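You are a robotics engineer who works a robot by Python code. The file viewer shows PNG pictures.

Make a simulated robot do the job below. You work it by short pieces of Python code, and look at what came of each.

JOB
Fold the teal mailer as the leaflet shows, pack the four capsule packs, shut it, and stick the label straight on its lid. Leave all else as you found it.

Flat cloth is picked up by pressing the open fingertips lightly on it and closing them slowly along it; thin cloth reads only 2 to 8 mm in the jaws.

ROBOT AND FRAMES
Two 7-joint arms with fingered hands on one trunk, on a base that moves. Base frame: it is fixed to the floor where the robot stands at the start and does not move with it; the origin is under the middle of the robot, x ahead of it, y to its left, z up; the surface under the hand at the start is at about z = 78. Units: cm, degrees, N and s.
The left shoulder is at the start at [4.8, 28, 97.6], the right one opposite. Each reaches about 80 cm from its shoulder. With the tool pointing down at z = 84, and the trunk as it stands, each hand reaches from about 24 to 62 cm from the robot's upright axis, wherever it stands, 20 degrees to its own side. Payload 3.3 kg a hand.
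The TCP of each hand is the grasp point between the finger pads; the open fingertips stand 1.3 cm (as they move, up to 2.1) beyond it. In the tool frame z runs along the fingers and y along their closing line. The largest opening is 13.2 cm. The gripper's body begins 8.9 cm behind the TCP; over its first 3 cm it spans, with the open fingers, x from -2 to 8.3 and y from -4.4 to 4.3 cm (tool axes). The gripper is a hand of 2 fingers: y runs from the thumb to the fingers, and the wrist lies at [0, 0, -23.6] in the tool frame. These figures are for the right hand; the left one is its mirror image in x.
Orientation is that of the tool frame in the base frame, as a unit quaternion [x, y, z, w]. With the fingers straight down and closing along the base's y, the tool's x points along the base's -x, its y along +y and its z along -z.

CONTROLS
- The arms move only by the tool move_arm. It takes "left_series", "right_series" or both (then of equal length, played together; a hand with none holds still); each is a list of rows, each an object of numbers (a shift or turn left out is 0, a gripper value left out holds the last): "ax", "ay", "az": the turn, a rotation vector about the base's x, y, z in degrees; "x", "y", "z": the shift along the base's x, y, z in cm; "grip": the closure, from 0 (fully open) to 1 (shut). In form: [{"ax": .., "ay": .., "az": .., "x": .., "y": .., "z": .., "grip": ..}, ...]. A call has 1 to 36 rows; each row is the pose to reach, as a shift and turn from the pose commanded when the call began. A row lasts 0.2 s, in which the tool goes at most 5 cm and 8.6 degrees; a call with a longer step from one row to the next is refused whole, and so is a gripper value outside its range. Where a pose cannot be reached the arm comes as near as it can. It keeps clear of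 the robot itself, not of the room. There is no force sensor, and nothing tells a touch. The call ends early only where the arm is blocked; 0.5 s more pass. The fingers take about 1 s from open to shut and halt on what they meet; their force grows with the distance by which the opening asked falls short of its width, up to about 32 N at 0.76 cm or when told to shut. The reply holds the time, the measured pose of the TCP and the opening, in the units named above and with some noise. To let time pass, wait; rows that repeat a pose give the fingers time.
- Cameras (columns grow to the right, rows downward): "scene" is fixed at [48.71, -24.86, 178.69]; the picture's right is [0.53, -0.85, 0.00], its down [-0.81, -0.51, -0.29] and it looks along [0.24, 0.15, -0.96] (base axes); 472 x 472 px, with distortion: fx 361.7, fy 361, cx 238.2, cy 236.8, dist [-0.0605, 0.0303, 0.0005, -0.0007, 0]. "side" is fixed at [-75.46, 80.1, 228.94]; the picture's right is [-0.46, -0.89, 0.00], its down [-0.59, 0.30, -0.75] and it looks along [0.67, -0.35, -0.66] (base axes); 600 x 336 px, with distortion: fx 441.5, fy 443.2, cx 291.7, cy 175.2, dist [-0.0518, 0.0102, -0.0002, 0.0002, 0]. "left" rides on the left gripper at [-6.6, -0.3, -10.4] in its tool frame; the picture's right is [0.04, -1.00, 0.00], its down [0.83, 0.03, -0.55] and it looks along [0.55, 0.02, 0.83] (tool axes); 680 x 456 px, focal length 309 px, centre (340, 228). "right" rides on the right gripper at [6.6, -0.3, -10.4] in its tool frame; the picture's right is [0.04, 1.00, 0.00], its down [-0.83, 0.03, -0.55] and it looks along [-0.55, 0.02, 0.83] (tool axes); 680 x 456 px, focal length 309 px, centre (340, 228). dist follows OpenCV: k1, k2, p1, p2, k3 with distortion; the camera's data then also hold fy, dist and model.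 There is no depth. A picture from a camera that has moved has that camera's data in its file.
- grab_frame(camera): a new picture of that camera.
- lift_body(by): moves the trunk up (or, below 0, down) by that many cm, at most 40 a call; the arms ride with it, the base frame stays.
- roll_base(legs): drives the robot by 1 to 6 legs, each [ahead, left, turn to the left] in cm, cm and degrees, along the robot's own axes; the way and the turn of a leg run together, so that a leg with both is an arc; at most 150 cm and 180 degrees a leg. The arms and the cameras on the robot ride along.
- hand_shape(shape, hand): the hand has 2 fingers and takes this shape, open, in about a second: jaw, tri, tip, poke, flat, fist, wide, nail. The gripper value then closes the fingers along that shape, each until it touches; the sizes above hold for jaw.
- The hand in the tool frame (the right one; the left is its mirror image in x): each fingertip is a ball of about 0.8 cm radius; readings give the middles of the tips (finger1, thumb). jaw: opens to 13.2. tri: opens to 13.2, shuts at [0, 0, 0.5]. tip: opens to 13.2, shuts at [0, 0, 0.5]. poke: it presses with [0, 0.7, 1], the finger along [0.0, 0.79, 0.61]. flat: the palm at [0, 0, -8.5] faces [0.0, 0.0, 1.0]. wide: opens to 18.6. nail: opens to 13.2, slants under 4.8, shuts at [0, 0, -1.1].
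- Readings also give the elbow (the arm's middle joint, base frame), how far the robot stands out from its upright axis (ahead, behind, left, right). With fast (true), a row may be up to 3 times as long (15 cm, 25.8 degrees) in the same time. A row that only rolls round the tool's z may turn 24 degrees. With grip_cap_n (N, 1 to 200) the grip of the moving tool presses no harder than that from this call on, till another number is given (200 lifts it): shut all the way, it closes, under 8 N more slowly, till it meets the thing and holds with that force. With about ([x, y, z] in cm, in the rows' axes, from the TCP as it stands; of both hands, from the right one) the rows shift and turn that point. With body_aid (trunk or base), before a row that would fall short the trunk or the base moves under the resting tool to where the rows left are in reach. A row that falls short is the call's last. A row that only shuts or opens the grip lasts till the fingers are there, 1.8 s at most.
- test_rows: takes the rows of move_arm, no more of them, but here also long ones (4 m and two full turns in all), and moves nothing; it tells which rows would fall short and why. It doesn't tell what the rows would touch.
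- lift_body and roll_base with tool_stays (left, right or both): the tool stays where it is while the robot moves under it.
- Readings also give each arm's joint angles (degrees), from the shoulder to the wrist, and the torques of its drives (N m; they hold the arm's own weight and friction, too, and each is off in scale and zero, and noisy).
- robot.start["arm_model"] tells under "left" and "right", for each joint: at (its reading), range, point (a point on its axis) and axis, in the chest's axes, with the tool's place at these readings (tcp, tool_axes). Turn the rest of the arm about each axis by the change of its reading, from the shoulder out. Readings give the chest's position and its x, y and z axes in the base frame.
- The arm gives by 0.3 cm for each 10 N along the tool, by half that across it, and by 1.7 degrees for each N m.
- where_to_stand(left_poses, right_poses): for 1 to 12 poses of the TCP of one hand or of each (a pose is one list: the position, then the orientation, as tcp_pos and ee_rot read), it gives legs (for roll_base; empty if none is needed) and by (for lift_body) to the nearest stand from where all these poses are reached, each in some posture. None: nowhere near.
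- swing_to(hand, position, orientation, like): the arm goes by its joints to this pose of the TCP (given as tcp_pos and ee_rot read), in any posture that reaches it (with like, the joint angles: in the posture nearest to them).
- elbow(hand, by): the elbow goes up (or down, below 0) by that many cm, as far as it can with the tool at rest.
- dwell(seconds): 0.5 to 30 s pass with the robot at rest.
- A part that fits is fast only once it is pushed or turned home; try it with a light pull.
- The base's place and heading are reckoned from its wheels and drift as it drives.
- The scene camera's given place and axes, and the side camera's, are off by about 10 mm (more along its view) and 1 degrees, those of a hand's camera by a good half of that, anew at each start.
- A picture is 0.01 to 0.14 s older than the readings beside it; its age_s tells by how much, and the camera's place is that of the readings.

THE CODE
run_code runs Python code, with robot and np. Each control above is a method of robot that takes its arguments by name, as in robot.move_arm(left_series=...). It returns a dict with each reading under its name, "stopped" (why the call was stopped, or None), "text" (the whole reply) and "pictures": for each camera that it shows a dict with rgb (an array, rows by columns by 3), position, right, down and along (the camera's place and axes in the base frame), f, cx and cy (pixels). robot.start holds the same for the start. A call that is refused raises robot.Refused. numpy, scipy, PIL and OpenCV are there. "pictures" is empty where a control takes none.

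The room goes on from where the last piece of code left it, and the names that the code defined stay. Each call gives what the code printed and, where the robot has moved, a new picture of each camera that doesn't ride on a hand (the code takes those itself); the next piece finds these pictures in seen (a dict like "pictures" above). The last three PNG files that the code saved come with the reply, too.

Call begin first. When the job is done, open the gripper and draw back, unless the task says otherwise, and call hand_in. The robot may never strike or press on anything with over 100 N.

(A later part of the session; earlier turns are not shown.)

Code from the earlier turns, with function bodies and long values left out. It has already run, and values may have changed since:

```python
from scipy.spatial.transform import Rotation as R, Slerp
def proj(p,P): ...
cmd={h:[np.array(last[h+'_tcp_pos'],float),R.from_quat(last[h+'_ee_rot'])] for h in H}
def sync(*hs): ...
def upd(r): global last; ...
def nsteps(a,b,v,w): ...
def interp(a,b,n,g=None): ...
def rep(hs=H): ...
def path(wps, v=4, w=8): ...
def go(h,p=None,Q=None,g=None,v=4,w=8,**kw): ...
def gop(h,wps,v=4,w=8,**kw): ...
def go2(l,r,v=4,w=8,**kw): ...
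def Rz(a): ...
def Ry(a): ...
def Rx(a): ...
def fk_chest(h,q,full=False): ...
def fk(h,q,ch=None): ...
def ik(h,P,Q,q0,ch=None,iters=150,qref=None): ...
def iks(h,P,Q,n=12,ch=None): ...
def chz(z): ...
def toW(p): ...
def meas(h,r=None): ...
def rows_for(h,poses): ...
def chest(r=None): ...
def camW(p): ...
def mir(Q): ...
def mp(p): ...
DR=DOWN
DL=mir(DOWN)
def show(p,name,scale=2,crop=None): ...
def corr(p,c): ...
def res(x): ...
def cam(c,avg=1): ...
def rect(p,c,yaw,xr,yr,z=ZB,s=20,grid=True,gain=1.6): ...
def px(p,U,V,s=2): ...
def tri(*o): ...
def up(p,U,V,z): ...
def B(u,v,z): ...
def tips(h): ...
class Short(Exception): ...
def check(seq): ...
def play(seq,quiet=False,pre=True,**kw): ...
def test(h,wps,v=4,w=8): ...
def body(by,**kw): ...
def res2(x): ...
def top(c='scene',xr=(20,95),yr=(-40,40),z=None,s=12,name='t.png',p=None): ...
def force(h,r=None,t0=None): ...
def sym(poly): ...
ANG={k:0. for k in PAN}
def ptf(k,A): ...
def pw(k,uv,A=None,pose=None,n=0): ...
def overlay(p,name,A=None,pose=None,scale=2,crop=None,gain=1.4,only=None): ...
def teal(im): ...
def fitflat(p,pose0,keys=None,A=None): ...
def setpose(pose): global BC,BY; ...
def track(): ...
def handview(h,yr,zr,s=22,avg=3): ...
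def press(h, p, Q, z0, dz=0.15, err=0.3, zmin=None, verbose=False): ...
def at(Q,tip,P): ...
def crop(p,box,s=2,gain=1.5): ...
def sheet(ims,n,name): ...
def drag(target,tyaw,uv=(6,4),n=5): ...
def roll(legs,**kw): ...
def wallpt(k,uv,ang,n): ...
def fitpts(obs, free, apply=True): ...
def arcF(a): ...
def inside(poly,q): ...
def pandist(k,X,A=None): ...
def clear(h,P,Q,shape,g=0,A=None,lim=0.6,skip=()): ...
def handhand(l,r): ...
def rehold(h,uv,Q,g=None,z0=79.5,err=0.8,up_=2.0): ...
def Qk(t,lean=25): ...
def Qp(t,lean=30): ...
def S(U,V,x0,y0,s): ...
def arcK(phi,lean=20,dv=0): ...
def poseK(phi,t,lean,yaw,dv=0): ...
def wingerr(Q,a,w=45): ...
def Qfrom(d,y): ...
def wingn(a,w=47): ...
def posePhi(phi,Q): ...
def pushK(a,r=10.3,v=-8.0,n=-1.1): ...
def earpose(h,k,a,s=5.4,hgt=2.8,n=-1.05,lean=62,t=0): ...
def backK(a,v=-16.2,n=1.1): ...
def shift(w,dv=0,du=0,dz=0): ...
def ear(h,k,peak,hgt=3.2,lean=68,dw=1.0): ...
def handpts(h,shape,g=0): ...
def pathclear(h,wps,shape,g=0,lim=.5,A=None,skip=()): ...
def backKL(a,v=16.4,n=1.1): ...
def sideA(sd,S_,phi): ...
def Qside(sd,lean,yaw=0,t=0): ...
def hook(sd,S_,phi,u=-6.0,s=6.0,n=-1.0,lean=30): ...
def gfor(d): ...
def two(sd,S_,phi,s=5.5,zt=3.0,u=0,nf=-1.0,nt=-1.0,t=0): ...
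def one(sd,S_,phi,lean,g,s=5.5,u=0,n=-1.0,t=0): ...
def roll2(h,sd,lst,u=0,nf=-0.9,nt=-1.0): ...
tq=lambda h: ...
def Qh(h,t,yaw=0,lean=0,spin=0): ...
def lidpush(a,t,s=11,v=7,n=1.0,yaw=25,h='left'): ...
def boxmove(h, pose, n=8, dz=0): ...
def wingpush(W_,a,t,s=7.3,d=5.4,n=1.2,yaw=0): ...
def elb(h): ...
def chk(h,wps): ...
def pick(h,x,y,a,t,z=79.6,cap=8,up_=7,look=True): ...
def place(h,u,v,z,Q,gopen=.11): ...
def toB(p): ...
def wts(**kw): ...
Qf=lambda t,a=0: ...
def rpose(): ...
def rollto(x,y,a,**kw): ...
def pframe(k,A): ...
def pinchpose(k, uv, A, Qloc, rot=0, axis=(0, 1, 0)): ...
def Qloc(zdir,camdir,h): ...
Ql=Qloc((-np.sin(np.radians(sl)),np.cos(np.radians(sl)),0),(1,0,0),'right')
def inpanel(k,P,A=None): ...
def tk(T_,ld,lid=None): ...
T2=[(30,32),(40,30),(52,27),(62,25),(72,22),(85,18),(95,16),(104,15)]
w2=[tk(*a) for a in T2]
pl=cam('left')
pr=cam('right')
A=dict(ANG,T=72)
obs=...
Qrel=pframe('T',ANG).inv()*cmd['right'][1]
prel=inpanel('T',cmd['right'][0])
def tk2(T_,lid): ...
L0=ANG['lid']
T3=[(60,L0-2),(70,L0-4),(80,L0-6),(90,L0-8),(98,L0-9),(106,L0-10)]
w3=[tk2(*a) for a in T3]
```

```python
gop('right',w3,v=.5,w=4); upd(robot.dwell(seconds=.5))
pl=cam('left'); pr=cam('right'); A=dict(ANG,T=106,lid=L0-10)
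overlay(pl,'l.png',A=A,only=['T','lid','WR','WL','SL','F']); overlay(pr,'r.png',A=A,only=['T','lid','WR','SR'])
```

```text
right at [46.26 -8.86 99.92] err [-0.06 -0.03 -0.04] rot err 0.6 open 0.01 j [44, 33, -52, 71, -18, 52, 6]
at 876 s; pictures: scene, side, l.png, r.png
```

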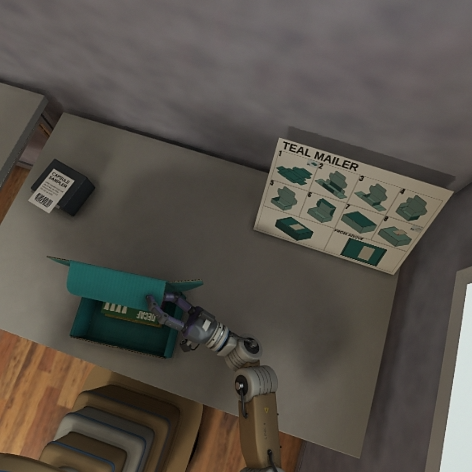

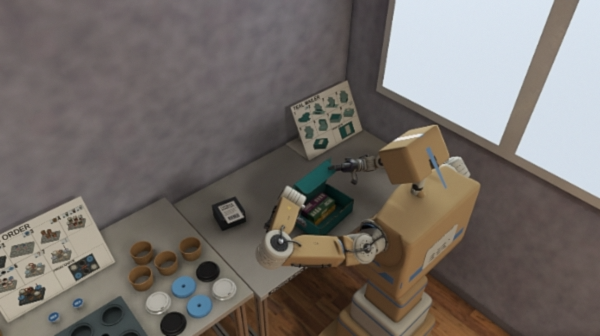

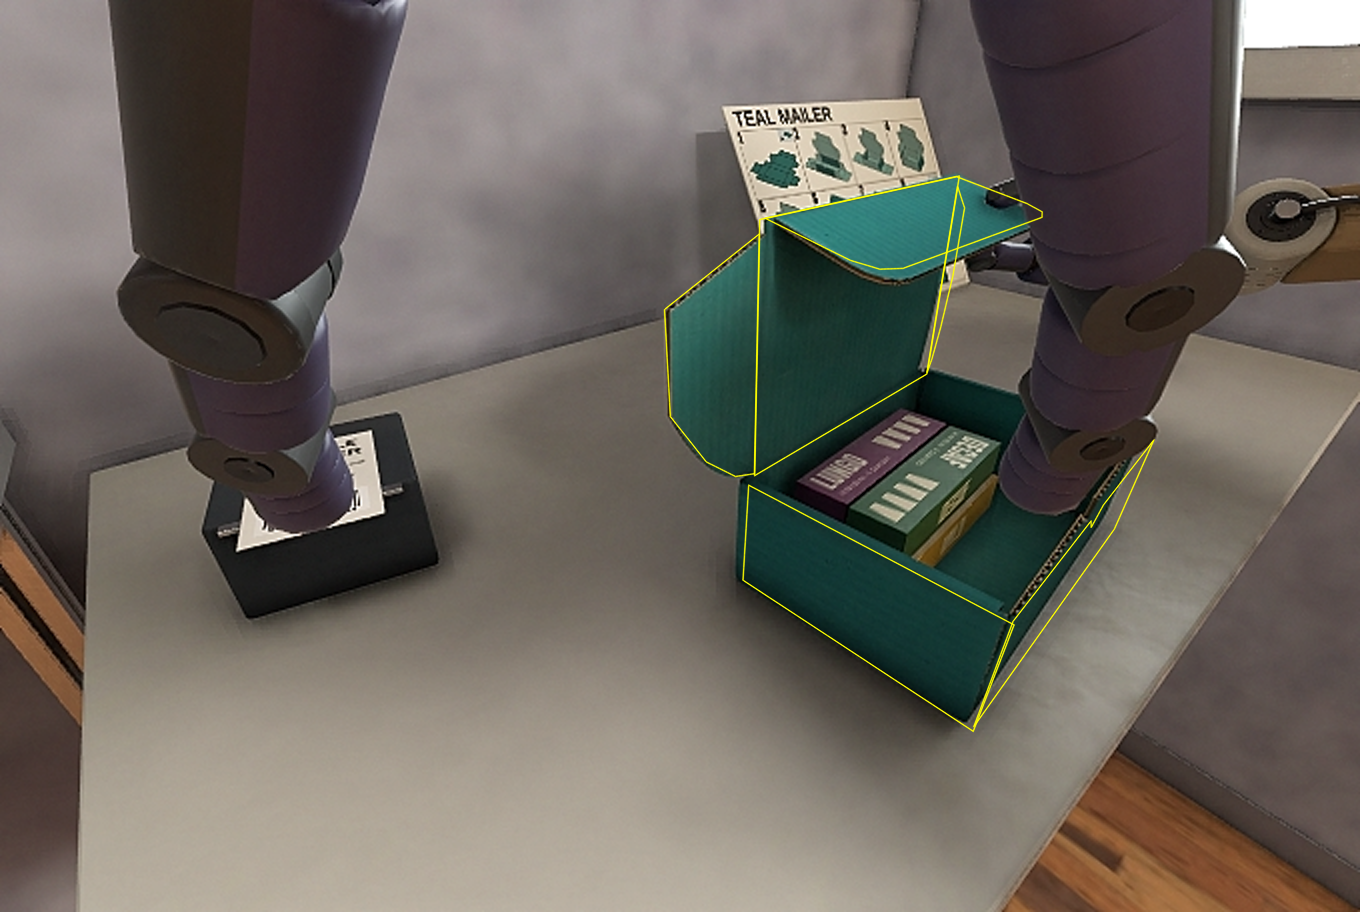

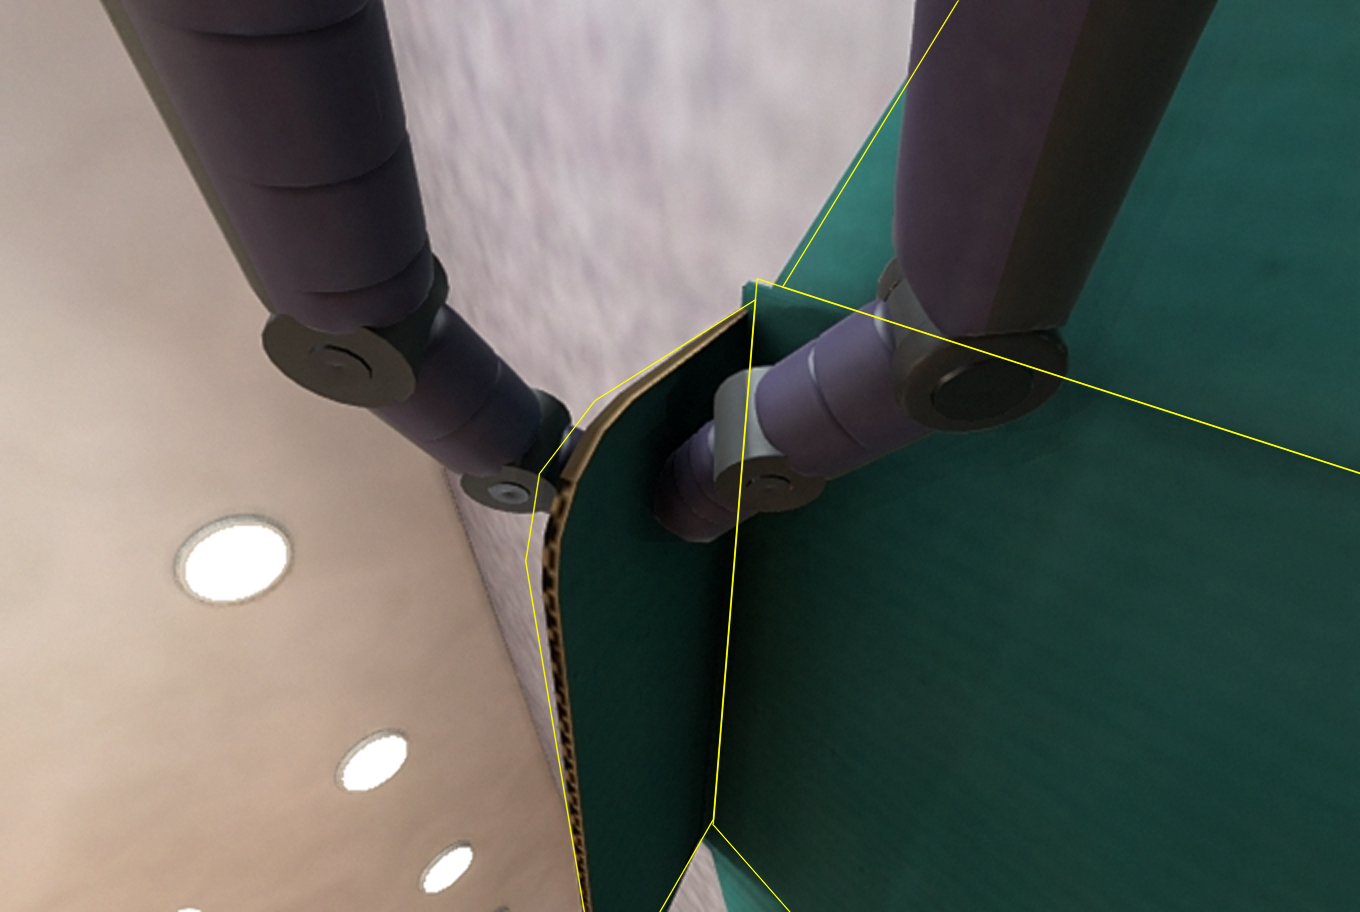

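```python
setpose((40.3,-0.55,4.3)); ANG['lid']=1.5
go('right',g=.87,quiet=True)
rel=[tk(100,20),tk(90,10),tk(78,0)]
gop('right',rel,v=.7,w=6,quiet=True); go('right',g=.7,quiet=True)
go('right',cmd['right'][0]-cmd['right'][1].apply([0,0,9]),v=2); print(elb('right'))
pl=cam('left',2); pr=cam('right',2); A=dict(ANG,T=78)
overlay(pl,'l.png',A=A,only=['T','lid','WR','WL','SL','F']); overlay(pr,'r.png',A=A,only=['T','lid','WR','SR'])
```

```text
right at [ 43.83 -17.62 102.91] err [ 0.11 -0.05 -0.16] rot err 0.3 open 3.86 j [44, 52, -36, 90, -44, 37, 65]
[ 13.8 -49.5 105.2]
at 883 s; pictures: scene, side, l.png, r.png
```

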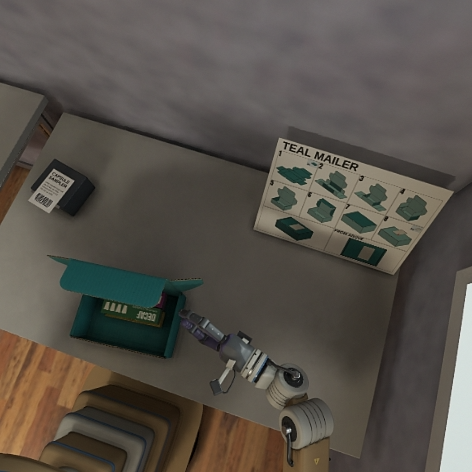

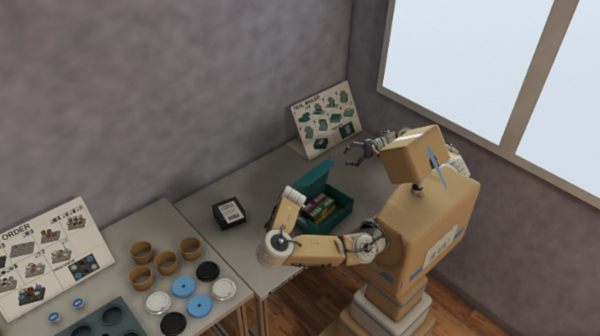

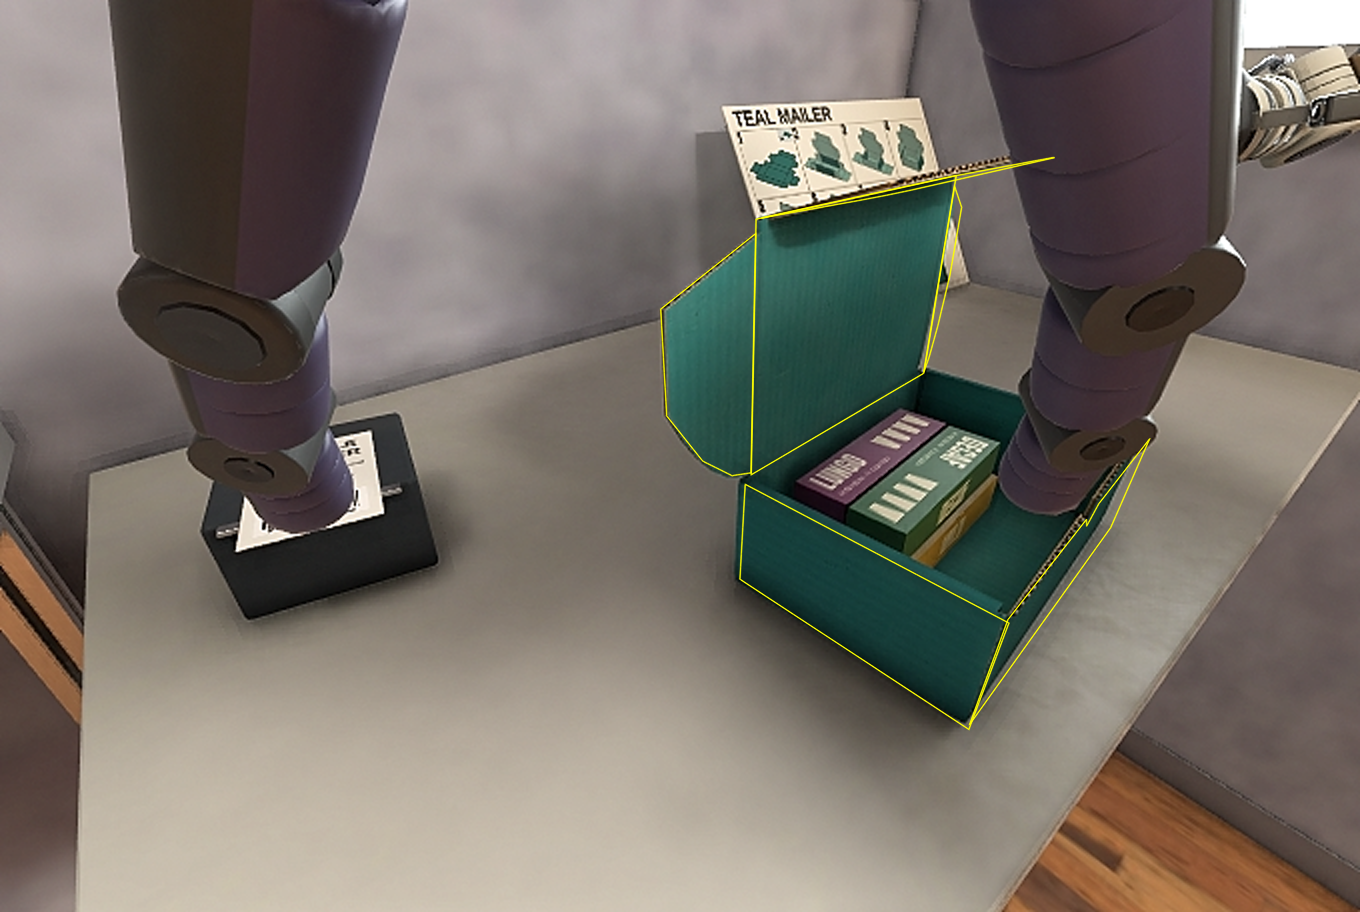

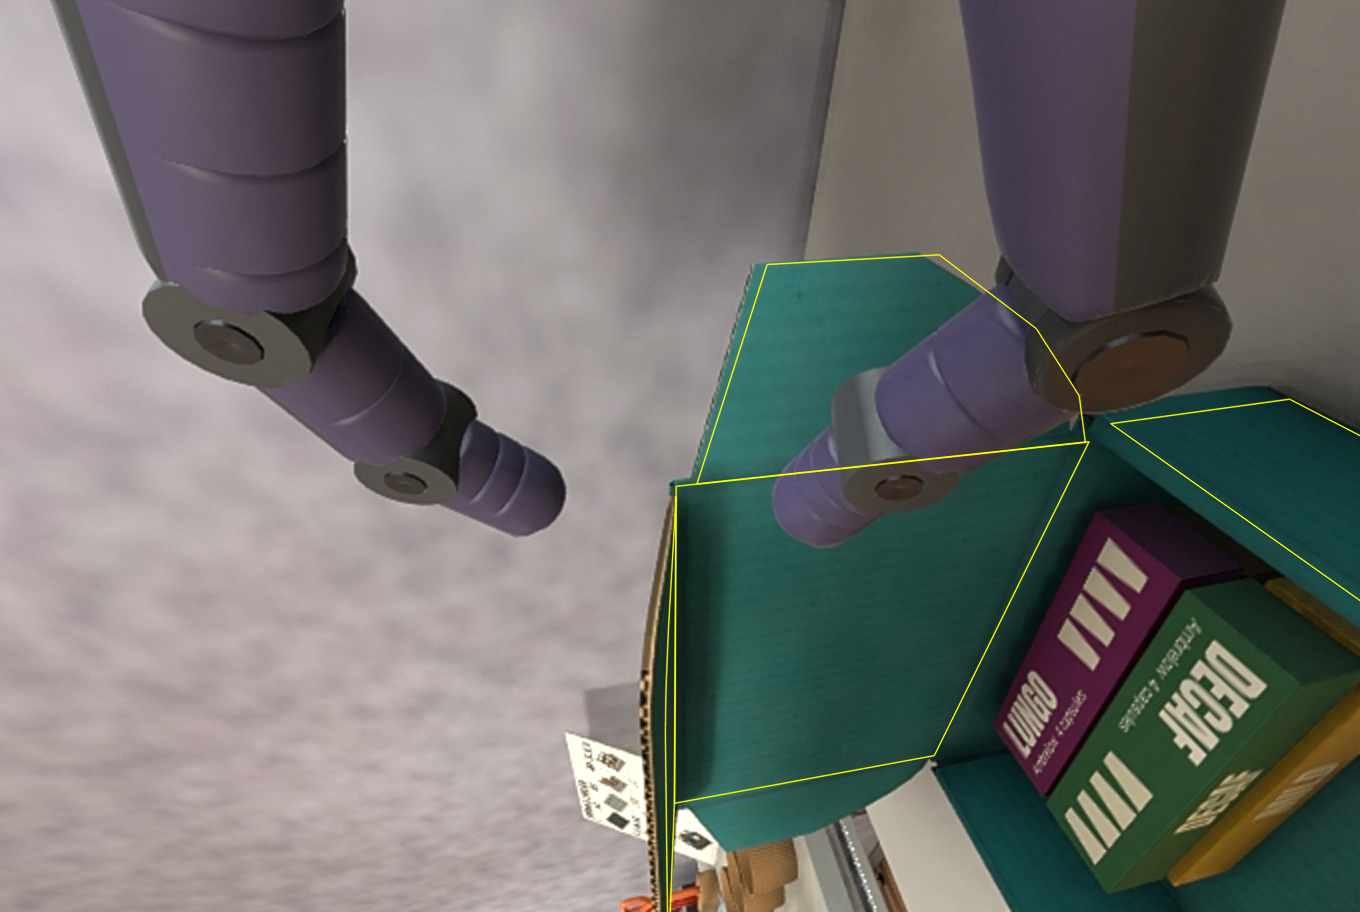

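```python
ANG['T']=74
go('right',(38,-28,103),Rz(10)*Rx(50)*Rz(10)*DR,v=3,quiet=True)
go('right',(32,-29,101),Rz(38)*Ry(-25)*DR,0,v=3); print(elb('right'))
pl=cam('left',2); pr=cam('right',2)
overlay(pl,'l.png',only=['T','lid','WR','WL','SL','F']); overlay(pr,'r.png',only=['T','lid','WR','WL','SR','F'])
```

```text
right at [ 32.2  -28.92 100.98] err [ 0.2   0.08 -0.02] rot err 0.5 open 13.11 j [127, 67, -101, 135, -73, 12, 34]
[ 10.3 -53.7 125.2]
at 887 s; pictures: scene, side, l.png, r.png
```

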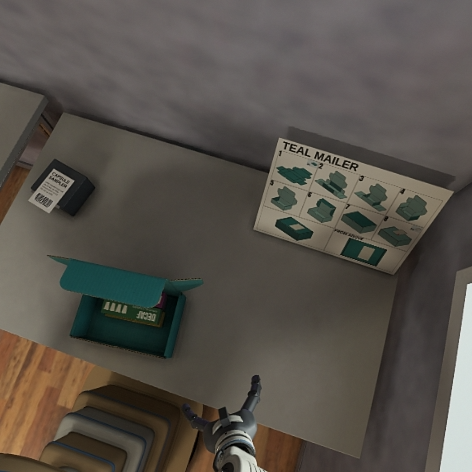

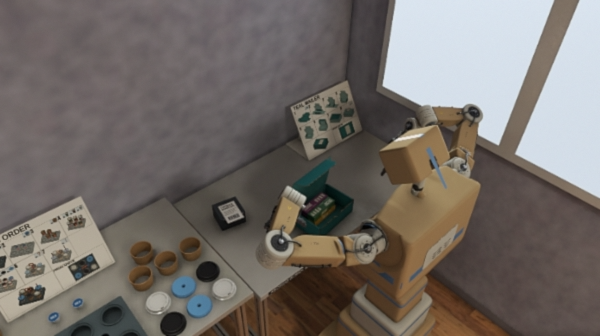

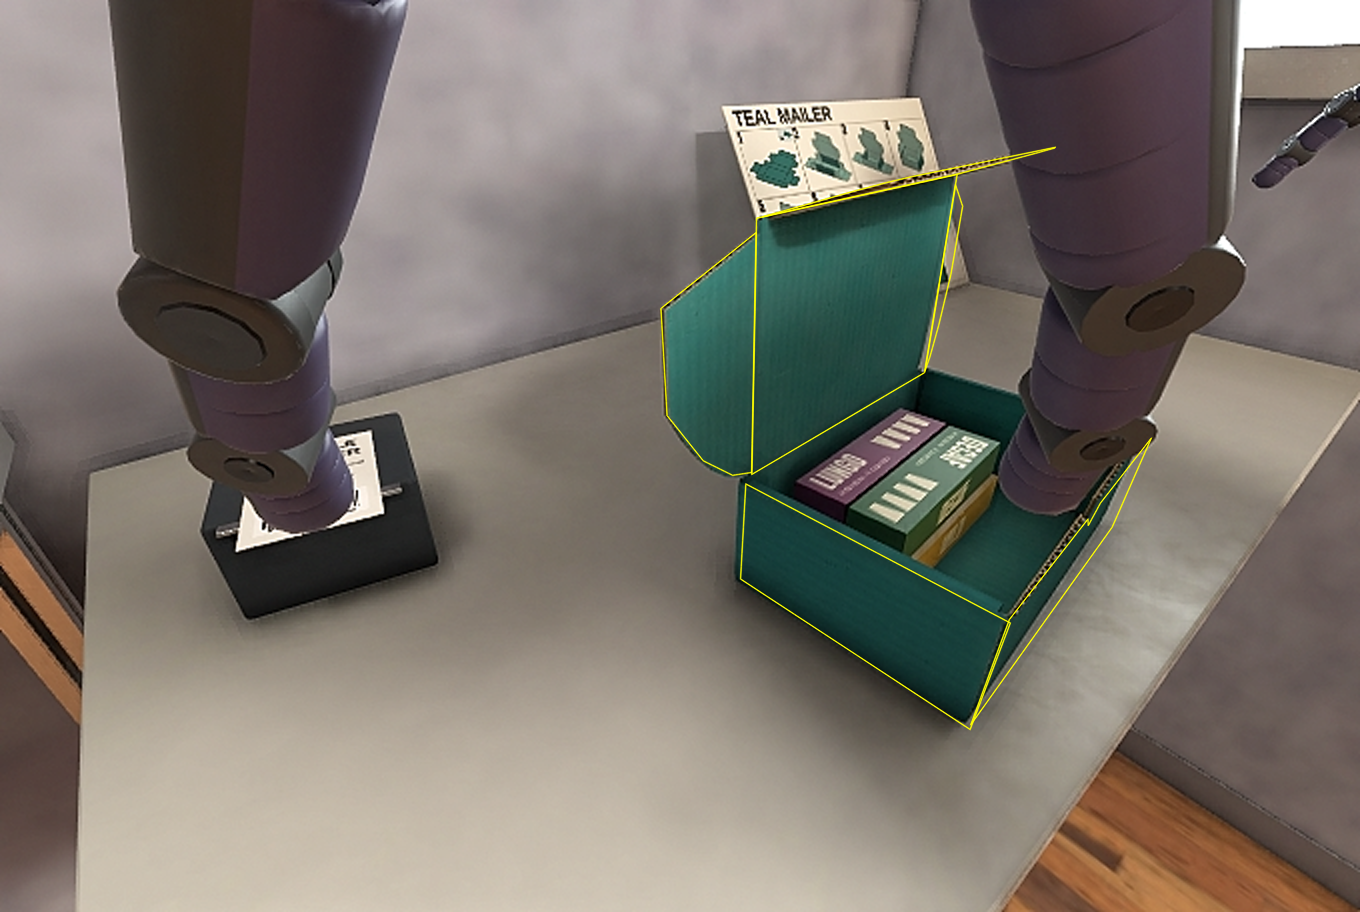

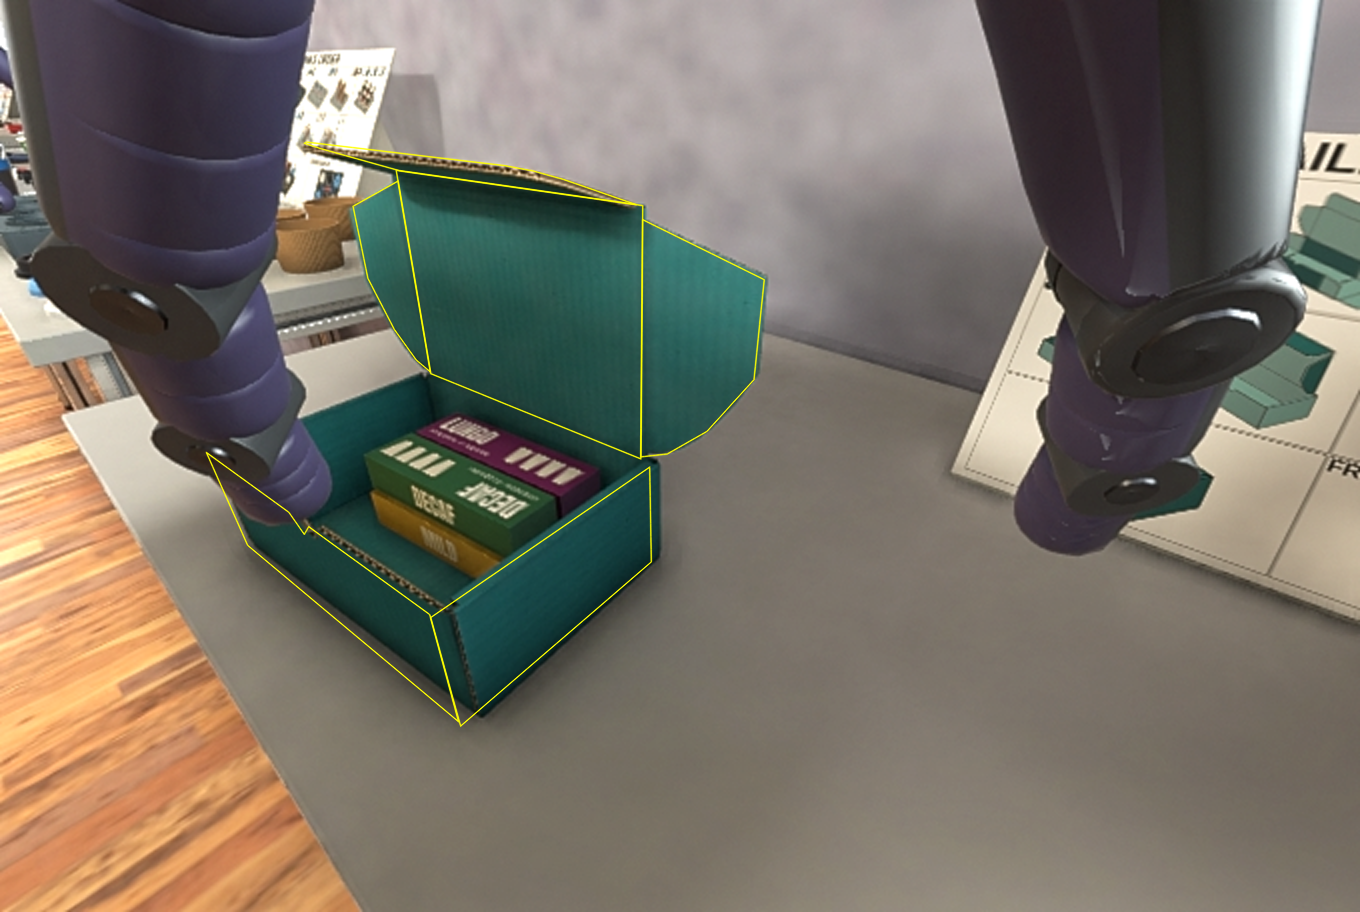

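```python
obs=[(pl,'WL',(28,18.05),663,311),(pl,'lid',(31.1,11.2),758,217),(pl,'lid',(31.1,-11.2),955,177),(pl,'F',(-15.65,12),1004,616),(pl,'K',(15.75,12),745,478),(pl,'K',(15.75,-12),926,372),(pl,'F',(-15.65,0),1082,518),
(pr,'WR',(28,-18.05),765,276),(pr,'lid',(31.1,-11.2),643,206),(pr,'lid',(31.1,11.2),396,171),(pr,'WL',(28,18.05),352,208),(pr,'F',(-15.65,-12),447,607),(pr,'K',(15.75,-12),652,461),(pr,'K',(15.75,12),425,375),(pr,'T',(38.3,8.8),304,148)]
obs=[o for o in obs if o[2]!=(-15.65,0)]
fitpts(obs,['x','y','a','K','lid','T','WL','WR'])
def wg(sd,W_,lead,tl=30,s=10.3,d=4.8,**kw):
    sg=1 if sd=='L' else -1; h='left' if sd=='L' else 'right'; c,s_=np.cos(np.radians(tl)),np.sin(np.radians(tl))
    A=dict(ANG,**{'W'+sd:W_},**kw)
    Q=pframe('W'+sd,A)*Rx(sg*lead)*Qloc((-c,-sg*s_,0),(-s_,sg*c,0),h)
    return (at(Q,np.array([0,0,.45]),pw('W'+sd,(15.75+s,sg*(11.2+d)),A,n=-.05)[0]),Q)
for sd,h in (('L','left'),('R','right')):
    W0=ANG['W'+sd]; LW=[(W0,0),(W0+3,10),(W0+8,19),(W0+16,25),(30,25),(45,25),(60,25),(72,25)]
    ws=[wg(sd,*a) for a in LW]; pre=(ws[0][0]-ws[0][1].apply([0,0,7]),ws[0][1])
    print(sd,chk(h,[pre]+ws),pathclear(h,[pre,ws[0]],'jaw',.7,lim=1.5,skip=('W'+sd,)))
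    for a,w in zip(LW,ws): print('  ',np.round(a),np.round(w[0],1),clear(h,*w,'jaw',1,dict(ANG,**{'W'+sd:a[0]}),lim=1.2,skip=('W'+sd,)))
```

```text
{'x': 40.82, 'y': -0.59, 'a': 5.14, 'K': 89.24, 'lid': -1.6, 'T': 76.41, 'WL': -0.76, 'WR': -18.96} res [ 0.2  1.  -0.3 -0.7  0.1  1.6  0.2  1.3  0.3 -1.  -0.2  1.5 -0.6 -0.5 -0.5  0.7  1.2  0.4  0.6  0.9  0.9 -0.3 -0.2  0.1  0.8  1.8 -0.3  0. ]
L True {}
   [-1.  0.] [47.9 16.3 96.7] {}
   [ 2. 10.] [47.6 16.3 96.7] {}
   [ 7. 19.] [47.1 16.2 96.7] {}
   [15. 25.] [46.5 16.  96.8] {}
   [30 25] [45.3 15.4 96.8] {}
   [45 25] [44.4 14.5 96.9] {}
   [60 25] [43.7 13.4 96.9] {'T:f1prox': 0.4}
   [72 25] [43.3 12.4 96.9] {'T:f1prox': -0.2}
R right hand would fall short: row 8, 9, 10, 11, 12, 13, 14 (row 8: joint 3 at its end (1 is at the shoulder); short by 0.3 cm and 1.0 degrees; another posture of the arm reaches the last pose; with body_aid the robot looks for a pl {}
   [-19.   0.] [ 52.3 -15.6  96.6] {}
   [-16.  10.] [ 52.1 -15.7  96.7] {}
   [-11.  19.] [ 51.6 -15.8  96.7] {}
   [-3. 25.] [ 50.9 -15.9  96.7] {}
   [30 25] [ 48.1 -15.5  96.8] {}
   [45 25] [ 47.  -14.8  96.9] {}
   [60 25] [ 46.1 -13.8  96.9] {'T:f1prox': 0.4}
   [72 25] [ 45.6 -12.9  96.9] {'T:f1prox': -0.2}
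at 887 s; pictures: scene, side
```

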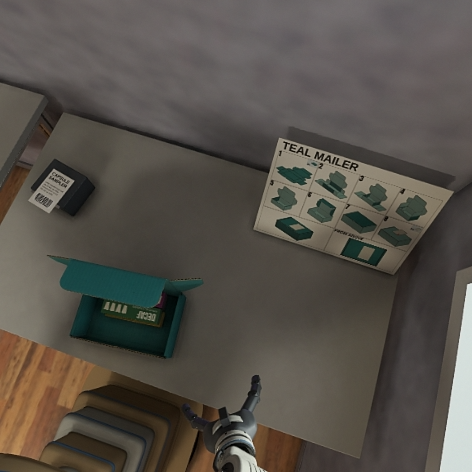

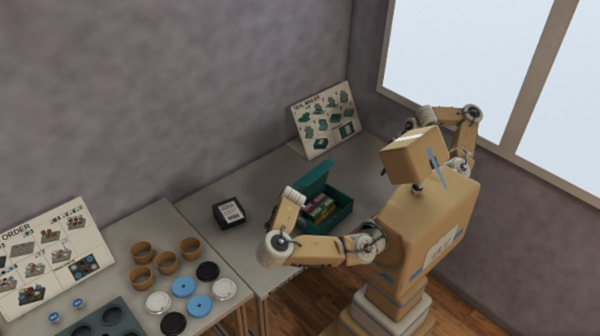

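```python
sd,h='L','left'; W0=ANG['WL']; LW=[(W0,0),(W0+3,10),(W0+8,19),(W0+16,25),(30,25),(45,25),(60,25),(72,25)]
for tl in (38,45):
    ws=[wg(sd,*a,tl=tl,s=9.6,d=5.0) for a in LW]; pre=(ws[0][0]-ws[0][1].apply([0,0,7]),ws[0][1])
    print(tl,chk(h,[pre]+ws),pathclear(h,[pre,ws[0]],'jaw',.7,lim=1.5,skip=('W'+sd,)),[clear(h,*w,'jaw',1,dict(ANG,**{'W'+sd:a[0]}),lim=1.2,skip=('W'+sd,)) for a,w in zip(LW[-2:],ws[-2:])])
go(h,g=.7,quiet=True); go(h,*pre,v=3,quiet=True); go(h,*ws[0],v=1.5)
pl=cam('left'); overlay(pl,'l.png',only=['T','lid','WL','SL'])
```

```text
38 True {} [{}, {}]
45 True {} [{}, {}]
left at [48.93  9.9  96.72] err [ 1.08 -6.72  0.79] rot err 0.4 open 3.97 j [104, 33, -117, 68, -36, 49, -28]
at 894 s; pictures: scene, side, l.png
```

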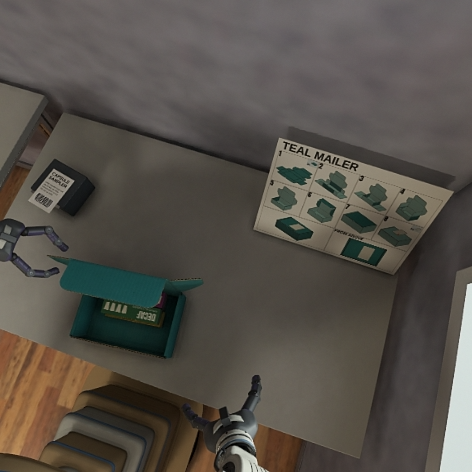

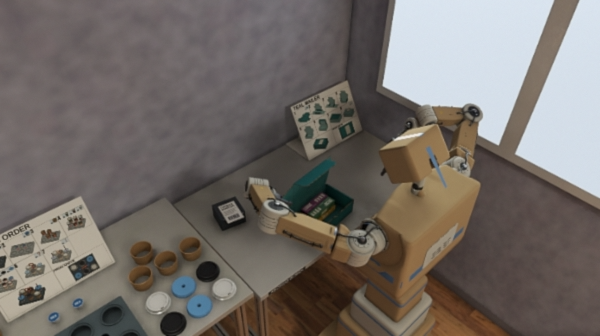

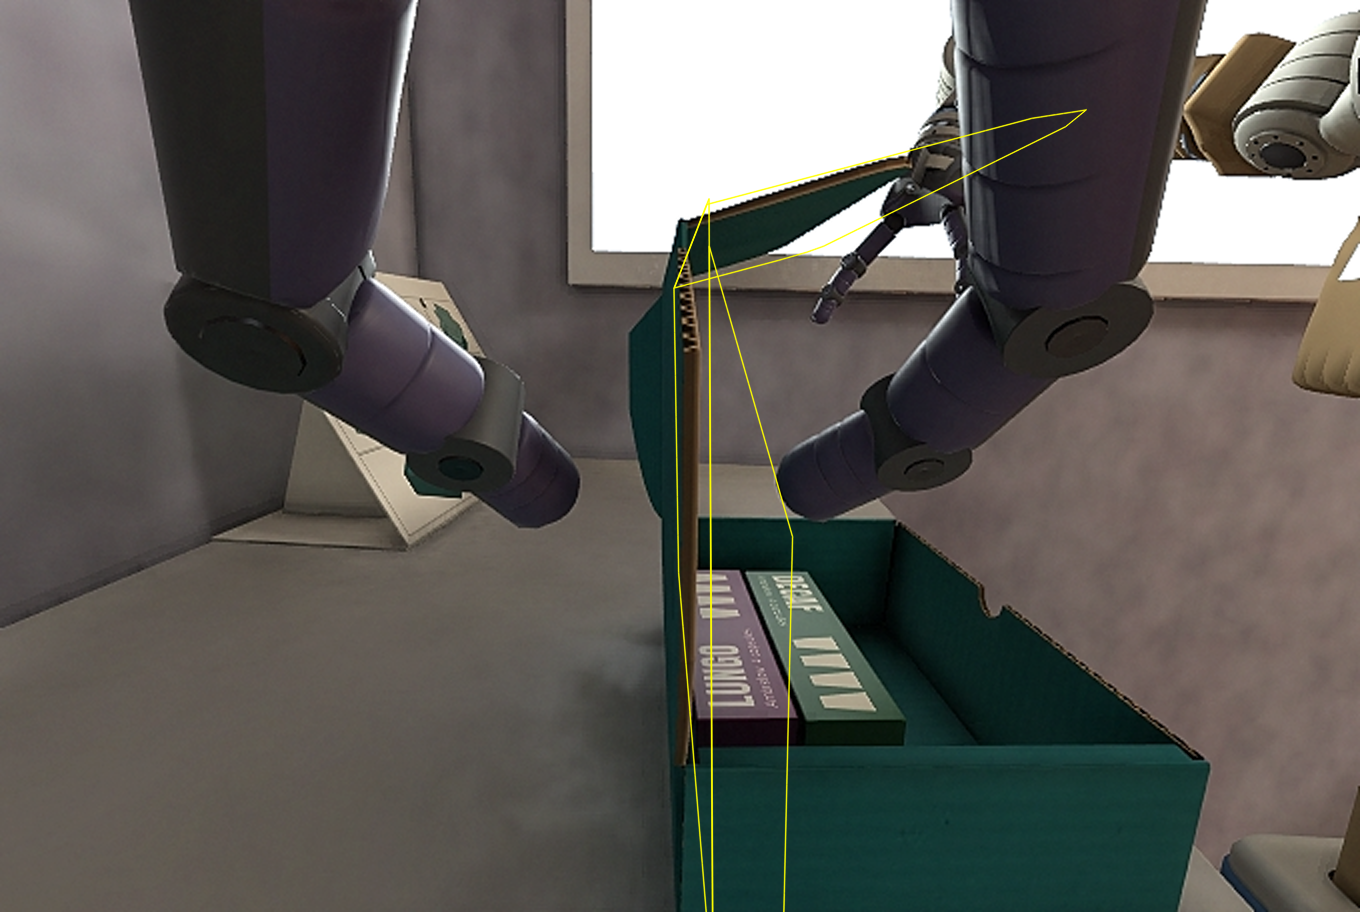

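```python
W0=np.array([1.92,-7.18,0.0]); rep(); print(rpose())
pl=cam('left'); overlay(pl,'l.png',only=['T','lid','WL','SL'])
```

```text
left at [47.96 16.79 95.96] err [0.11 0.16 0.03] rot err 0.4 open 3.97 j [104, 33, -117, 68, -36, 49, -28]
right at [ 32.21 -29.03 100.87] err [ 0.21 -0.03 -0.13] rot err 0.6 open 13.11 j [126, 68, -101, 135, -73, 11, 34]
[-3.9   0.05 -0.1 ]
at 894 s; pictures: l.png
```

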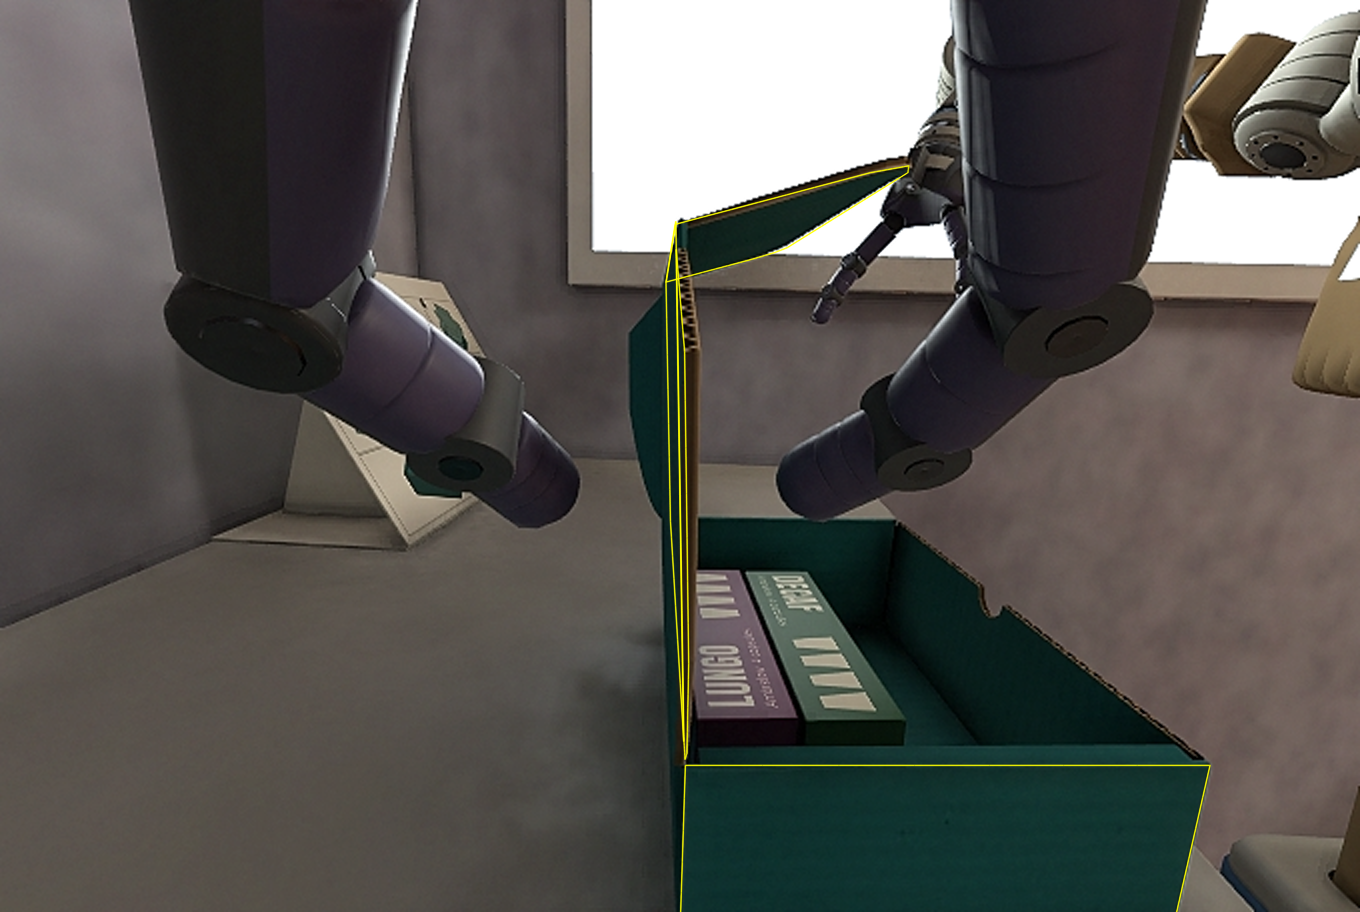

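```python
go('left',g=1,grip_cap_n=25,quiet=True); upd(robot.dwell(seconds=.5))
gop('left',ws[1:6],v=.6,w=5)
pl=cam('left'); pr=cam('right'); A=dict(ANG,WL=45)
overlay(pl,'l.png',A=A,only=['T','lid','WL','SL','F']); overlay(pr,'r.png',A=A,only=['T','lid','WR','WL','SR','F'])
```

```text
left at [44.23 14.46 96.06] err [ 0.14 -0.18 -0.04] rot err 0.2 open 0.04 j [110, 29, -107, 122, -64, -32, 75]
at 900 s; pictures: scene, side, l.png, r.png
```

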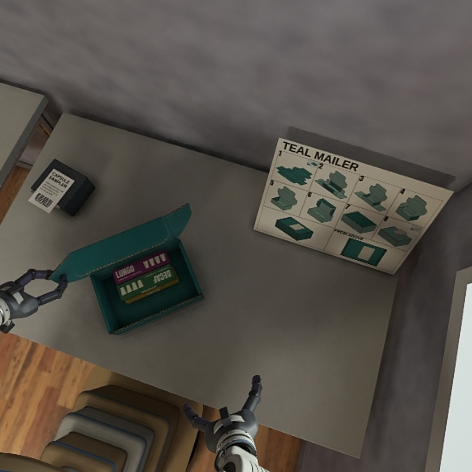

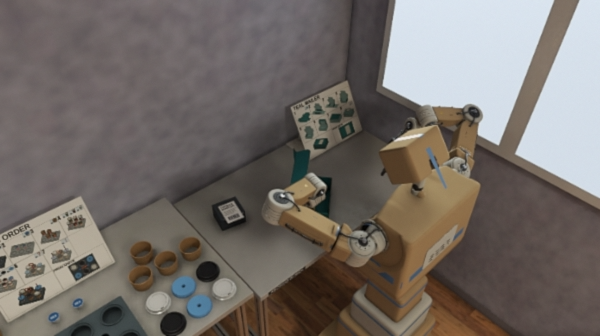

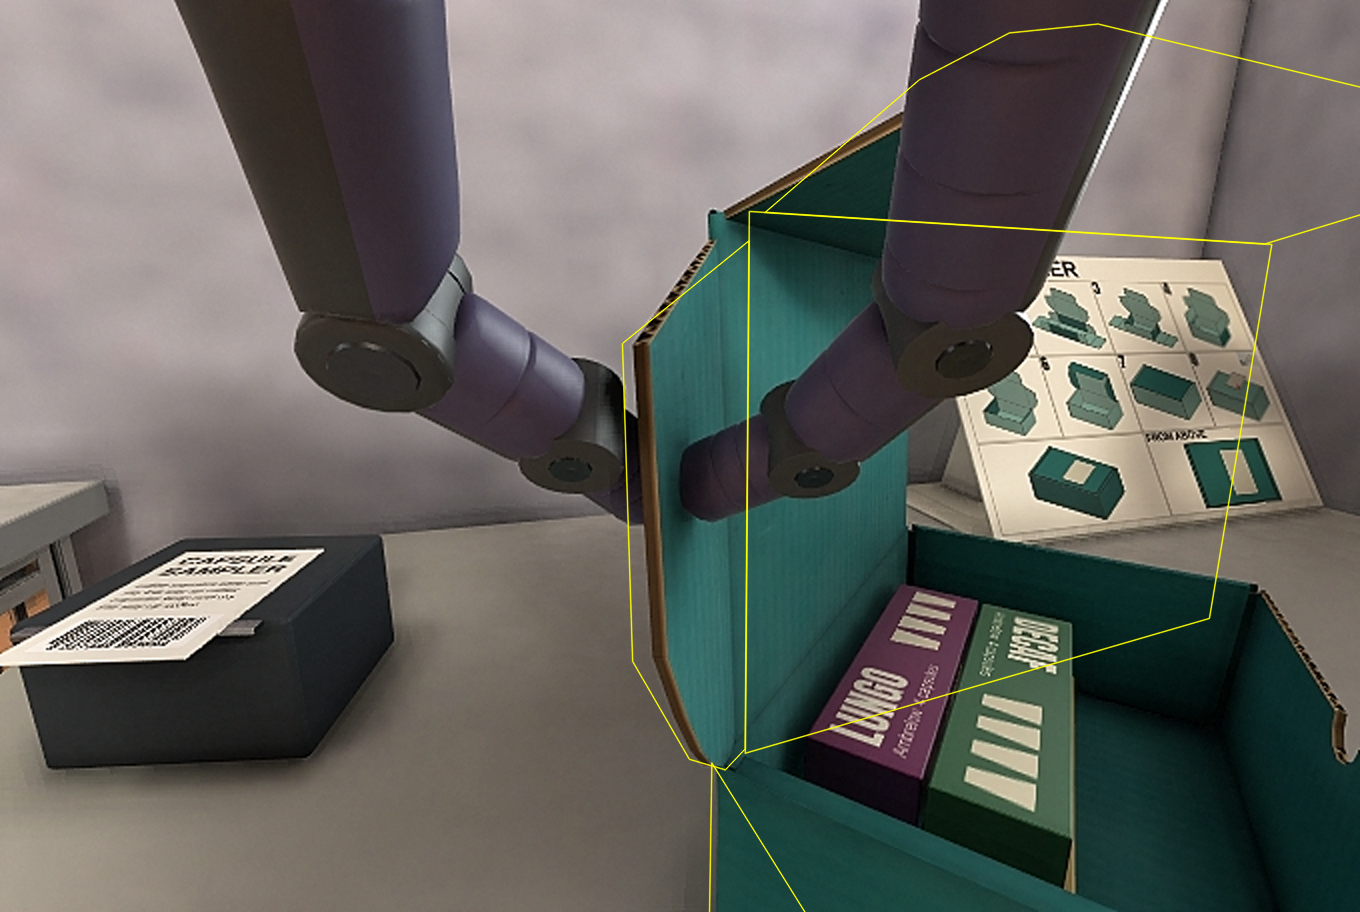

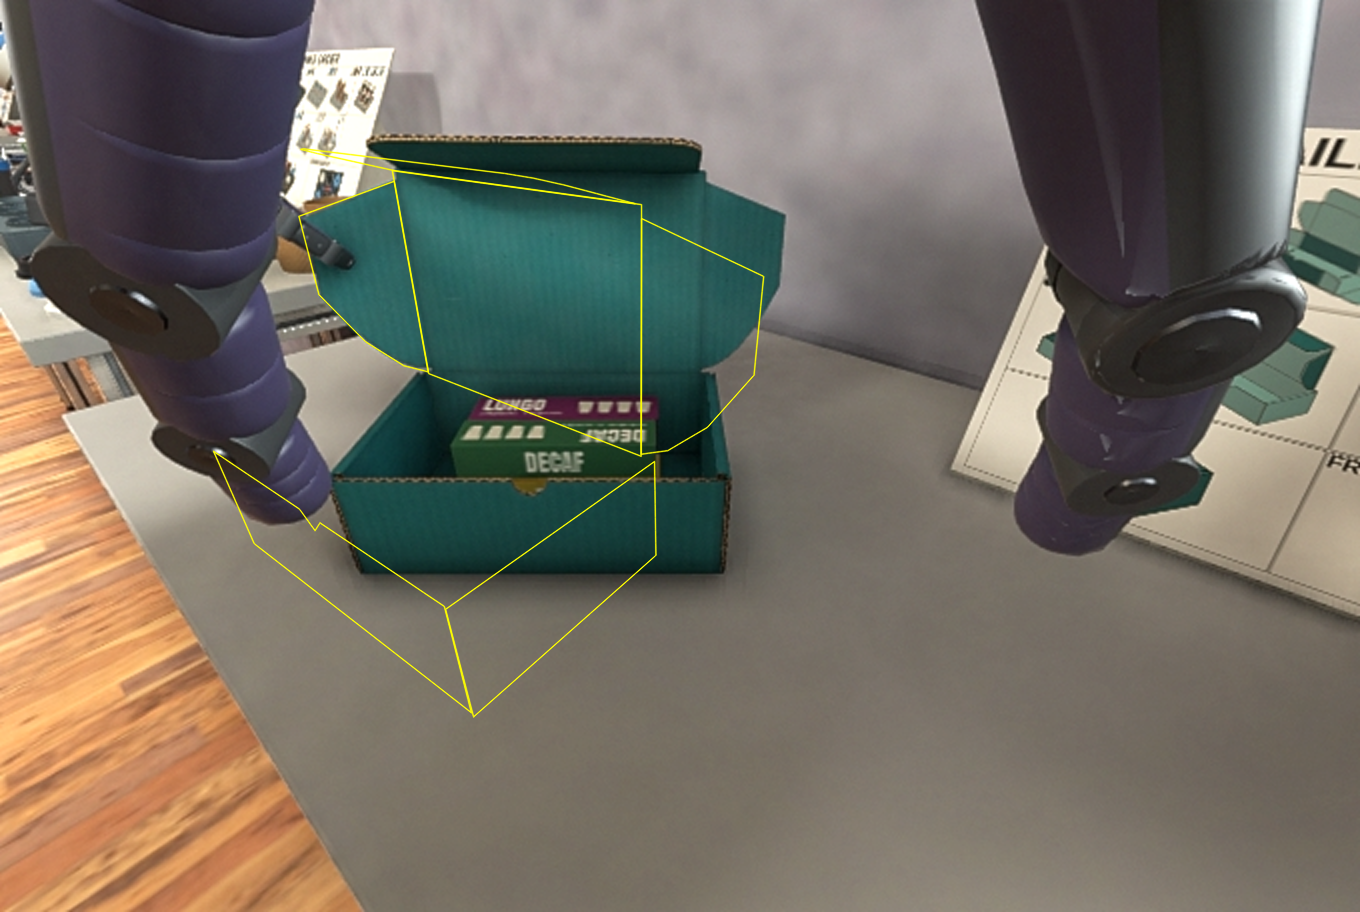

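```python
go('left',g=.7,quiet=True); upd(robot.dwell(seconds=.5))
go('left',cmd['left'][0]-cmd['left'][1].apply([0,0,8]),v=2,quiet=True)
go('left',(33,27,102),Rz(-20)*Ry(-25)*DL,0,v=3,quiet=True)
pl=cam('left',2); pr=cam('right',2); ps=cam('scene',2)
setpose((48,0,40))
obs=[(pr,'F',(-15.65,12),337,479),(pr,'F',(-15.65,-12),724,478),(pr,'K',(15.75,12),425,373),(pr,'K',(15.75,-12),712,373),(pr,'SL',(-8,12.3),361,572),(pr,'SR',(-8,-12.3),724,572),(pr,'lid',(31.1,-11.2),705,172),(pr,'WR',(28,-18.05),785,215)]
fitpts(obs,['x','y','a','lid'])
overlay(pl,'l.png',only=['T','lid','WL','WR','SL','F']); overlay(pr,'r.png',only=['T','lid','WR','WL','SR','F']); overlay(ps,'s.png',scale=5,crop=(30,190,230,350),only=['T','lid','WR','WL','SR','SL','F'])
```

```text
{'x': 49.5, 'y': -2.5, 'a': 41.17, 'lid': -10.31} res [ 1.1  1.5 -1.1  0.2  1.2  1.7  0.3  0.6 -0.1 -0.4 -0.3 -0.6 -0.9  0.8  0.1 -0.6]
at 905 s; pictures: scene, side, l.png, r.png, s.png
```

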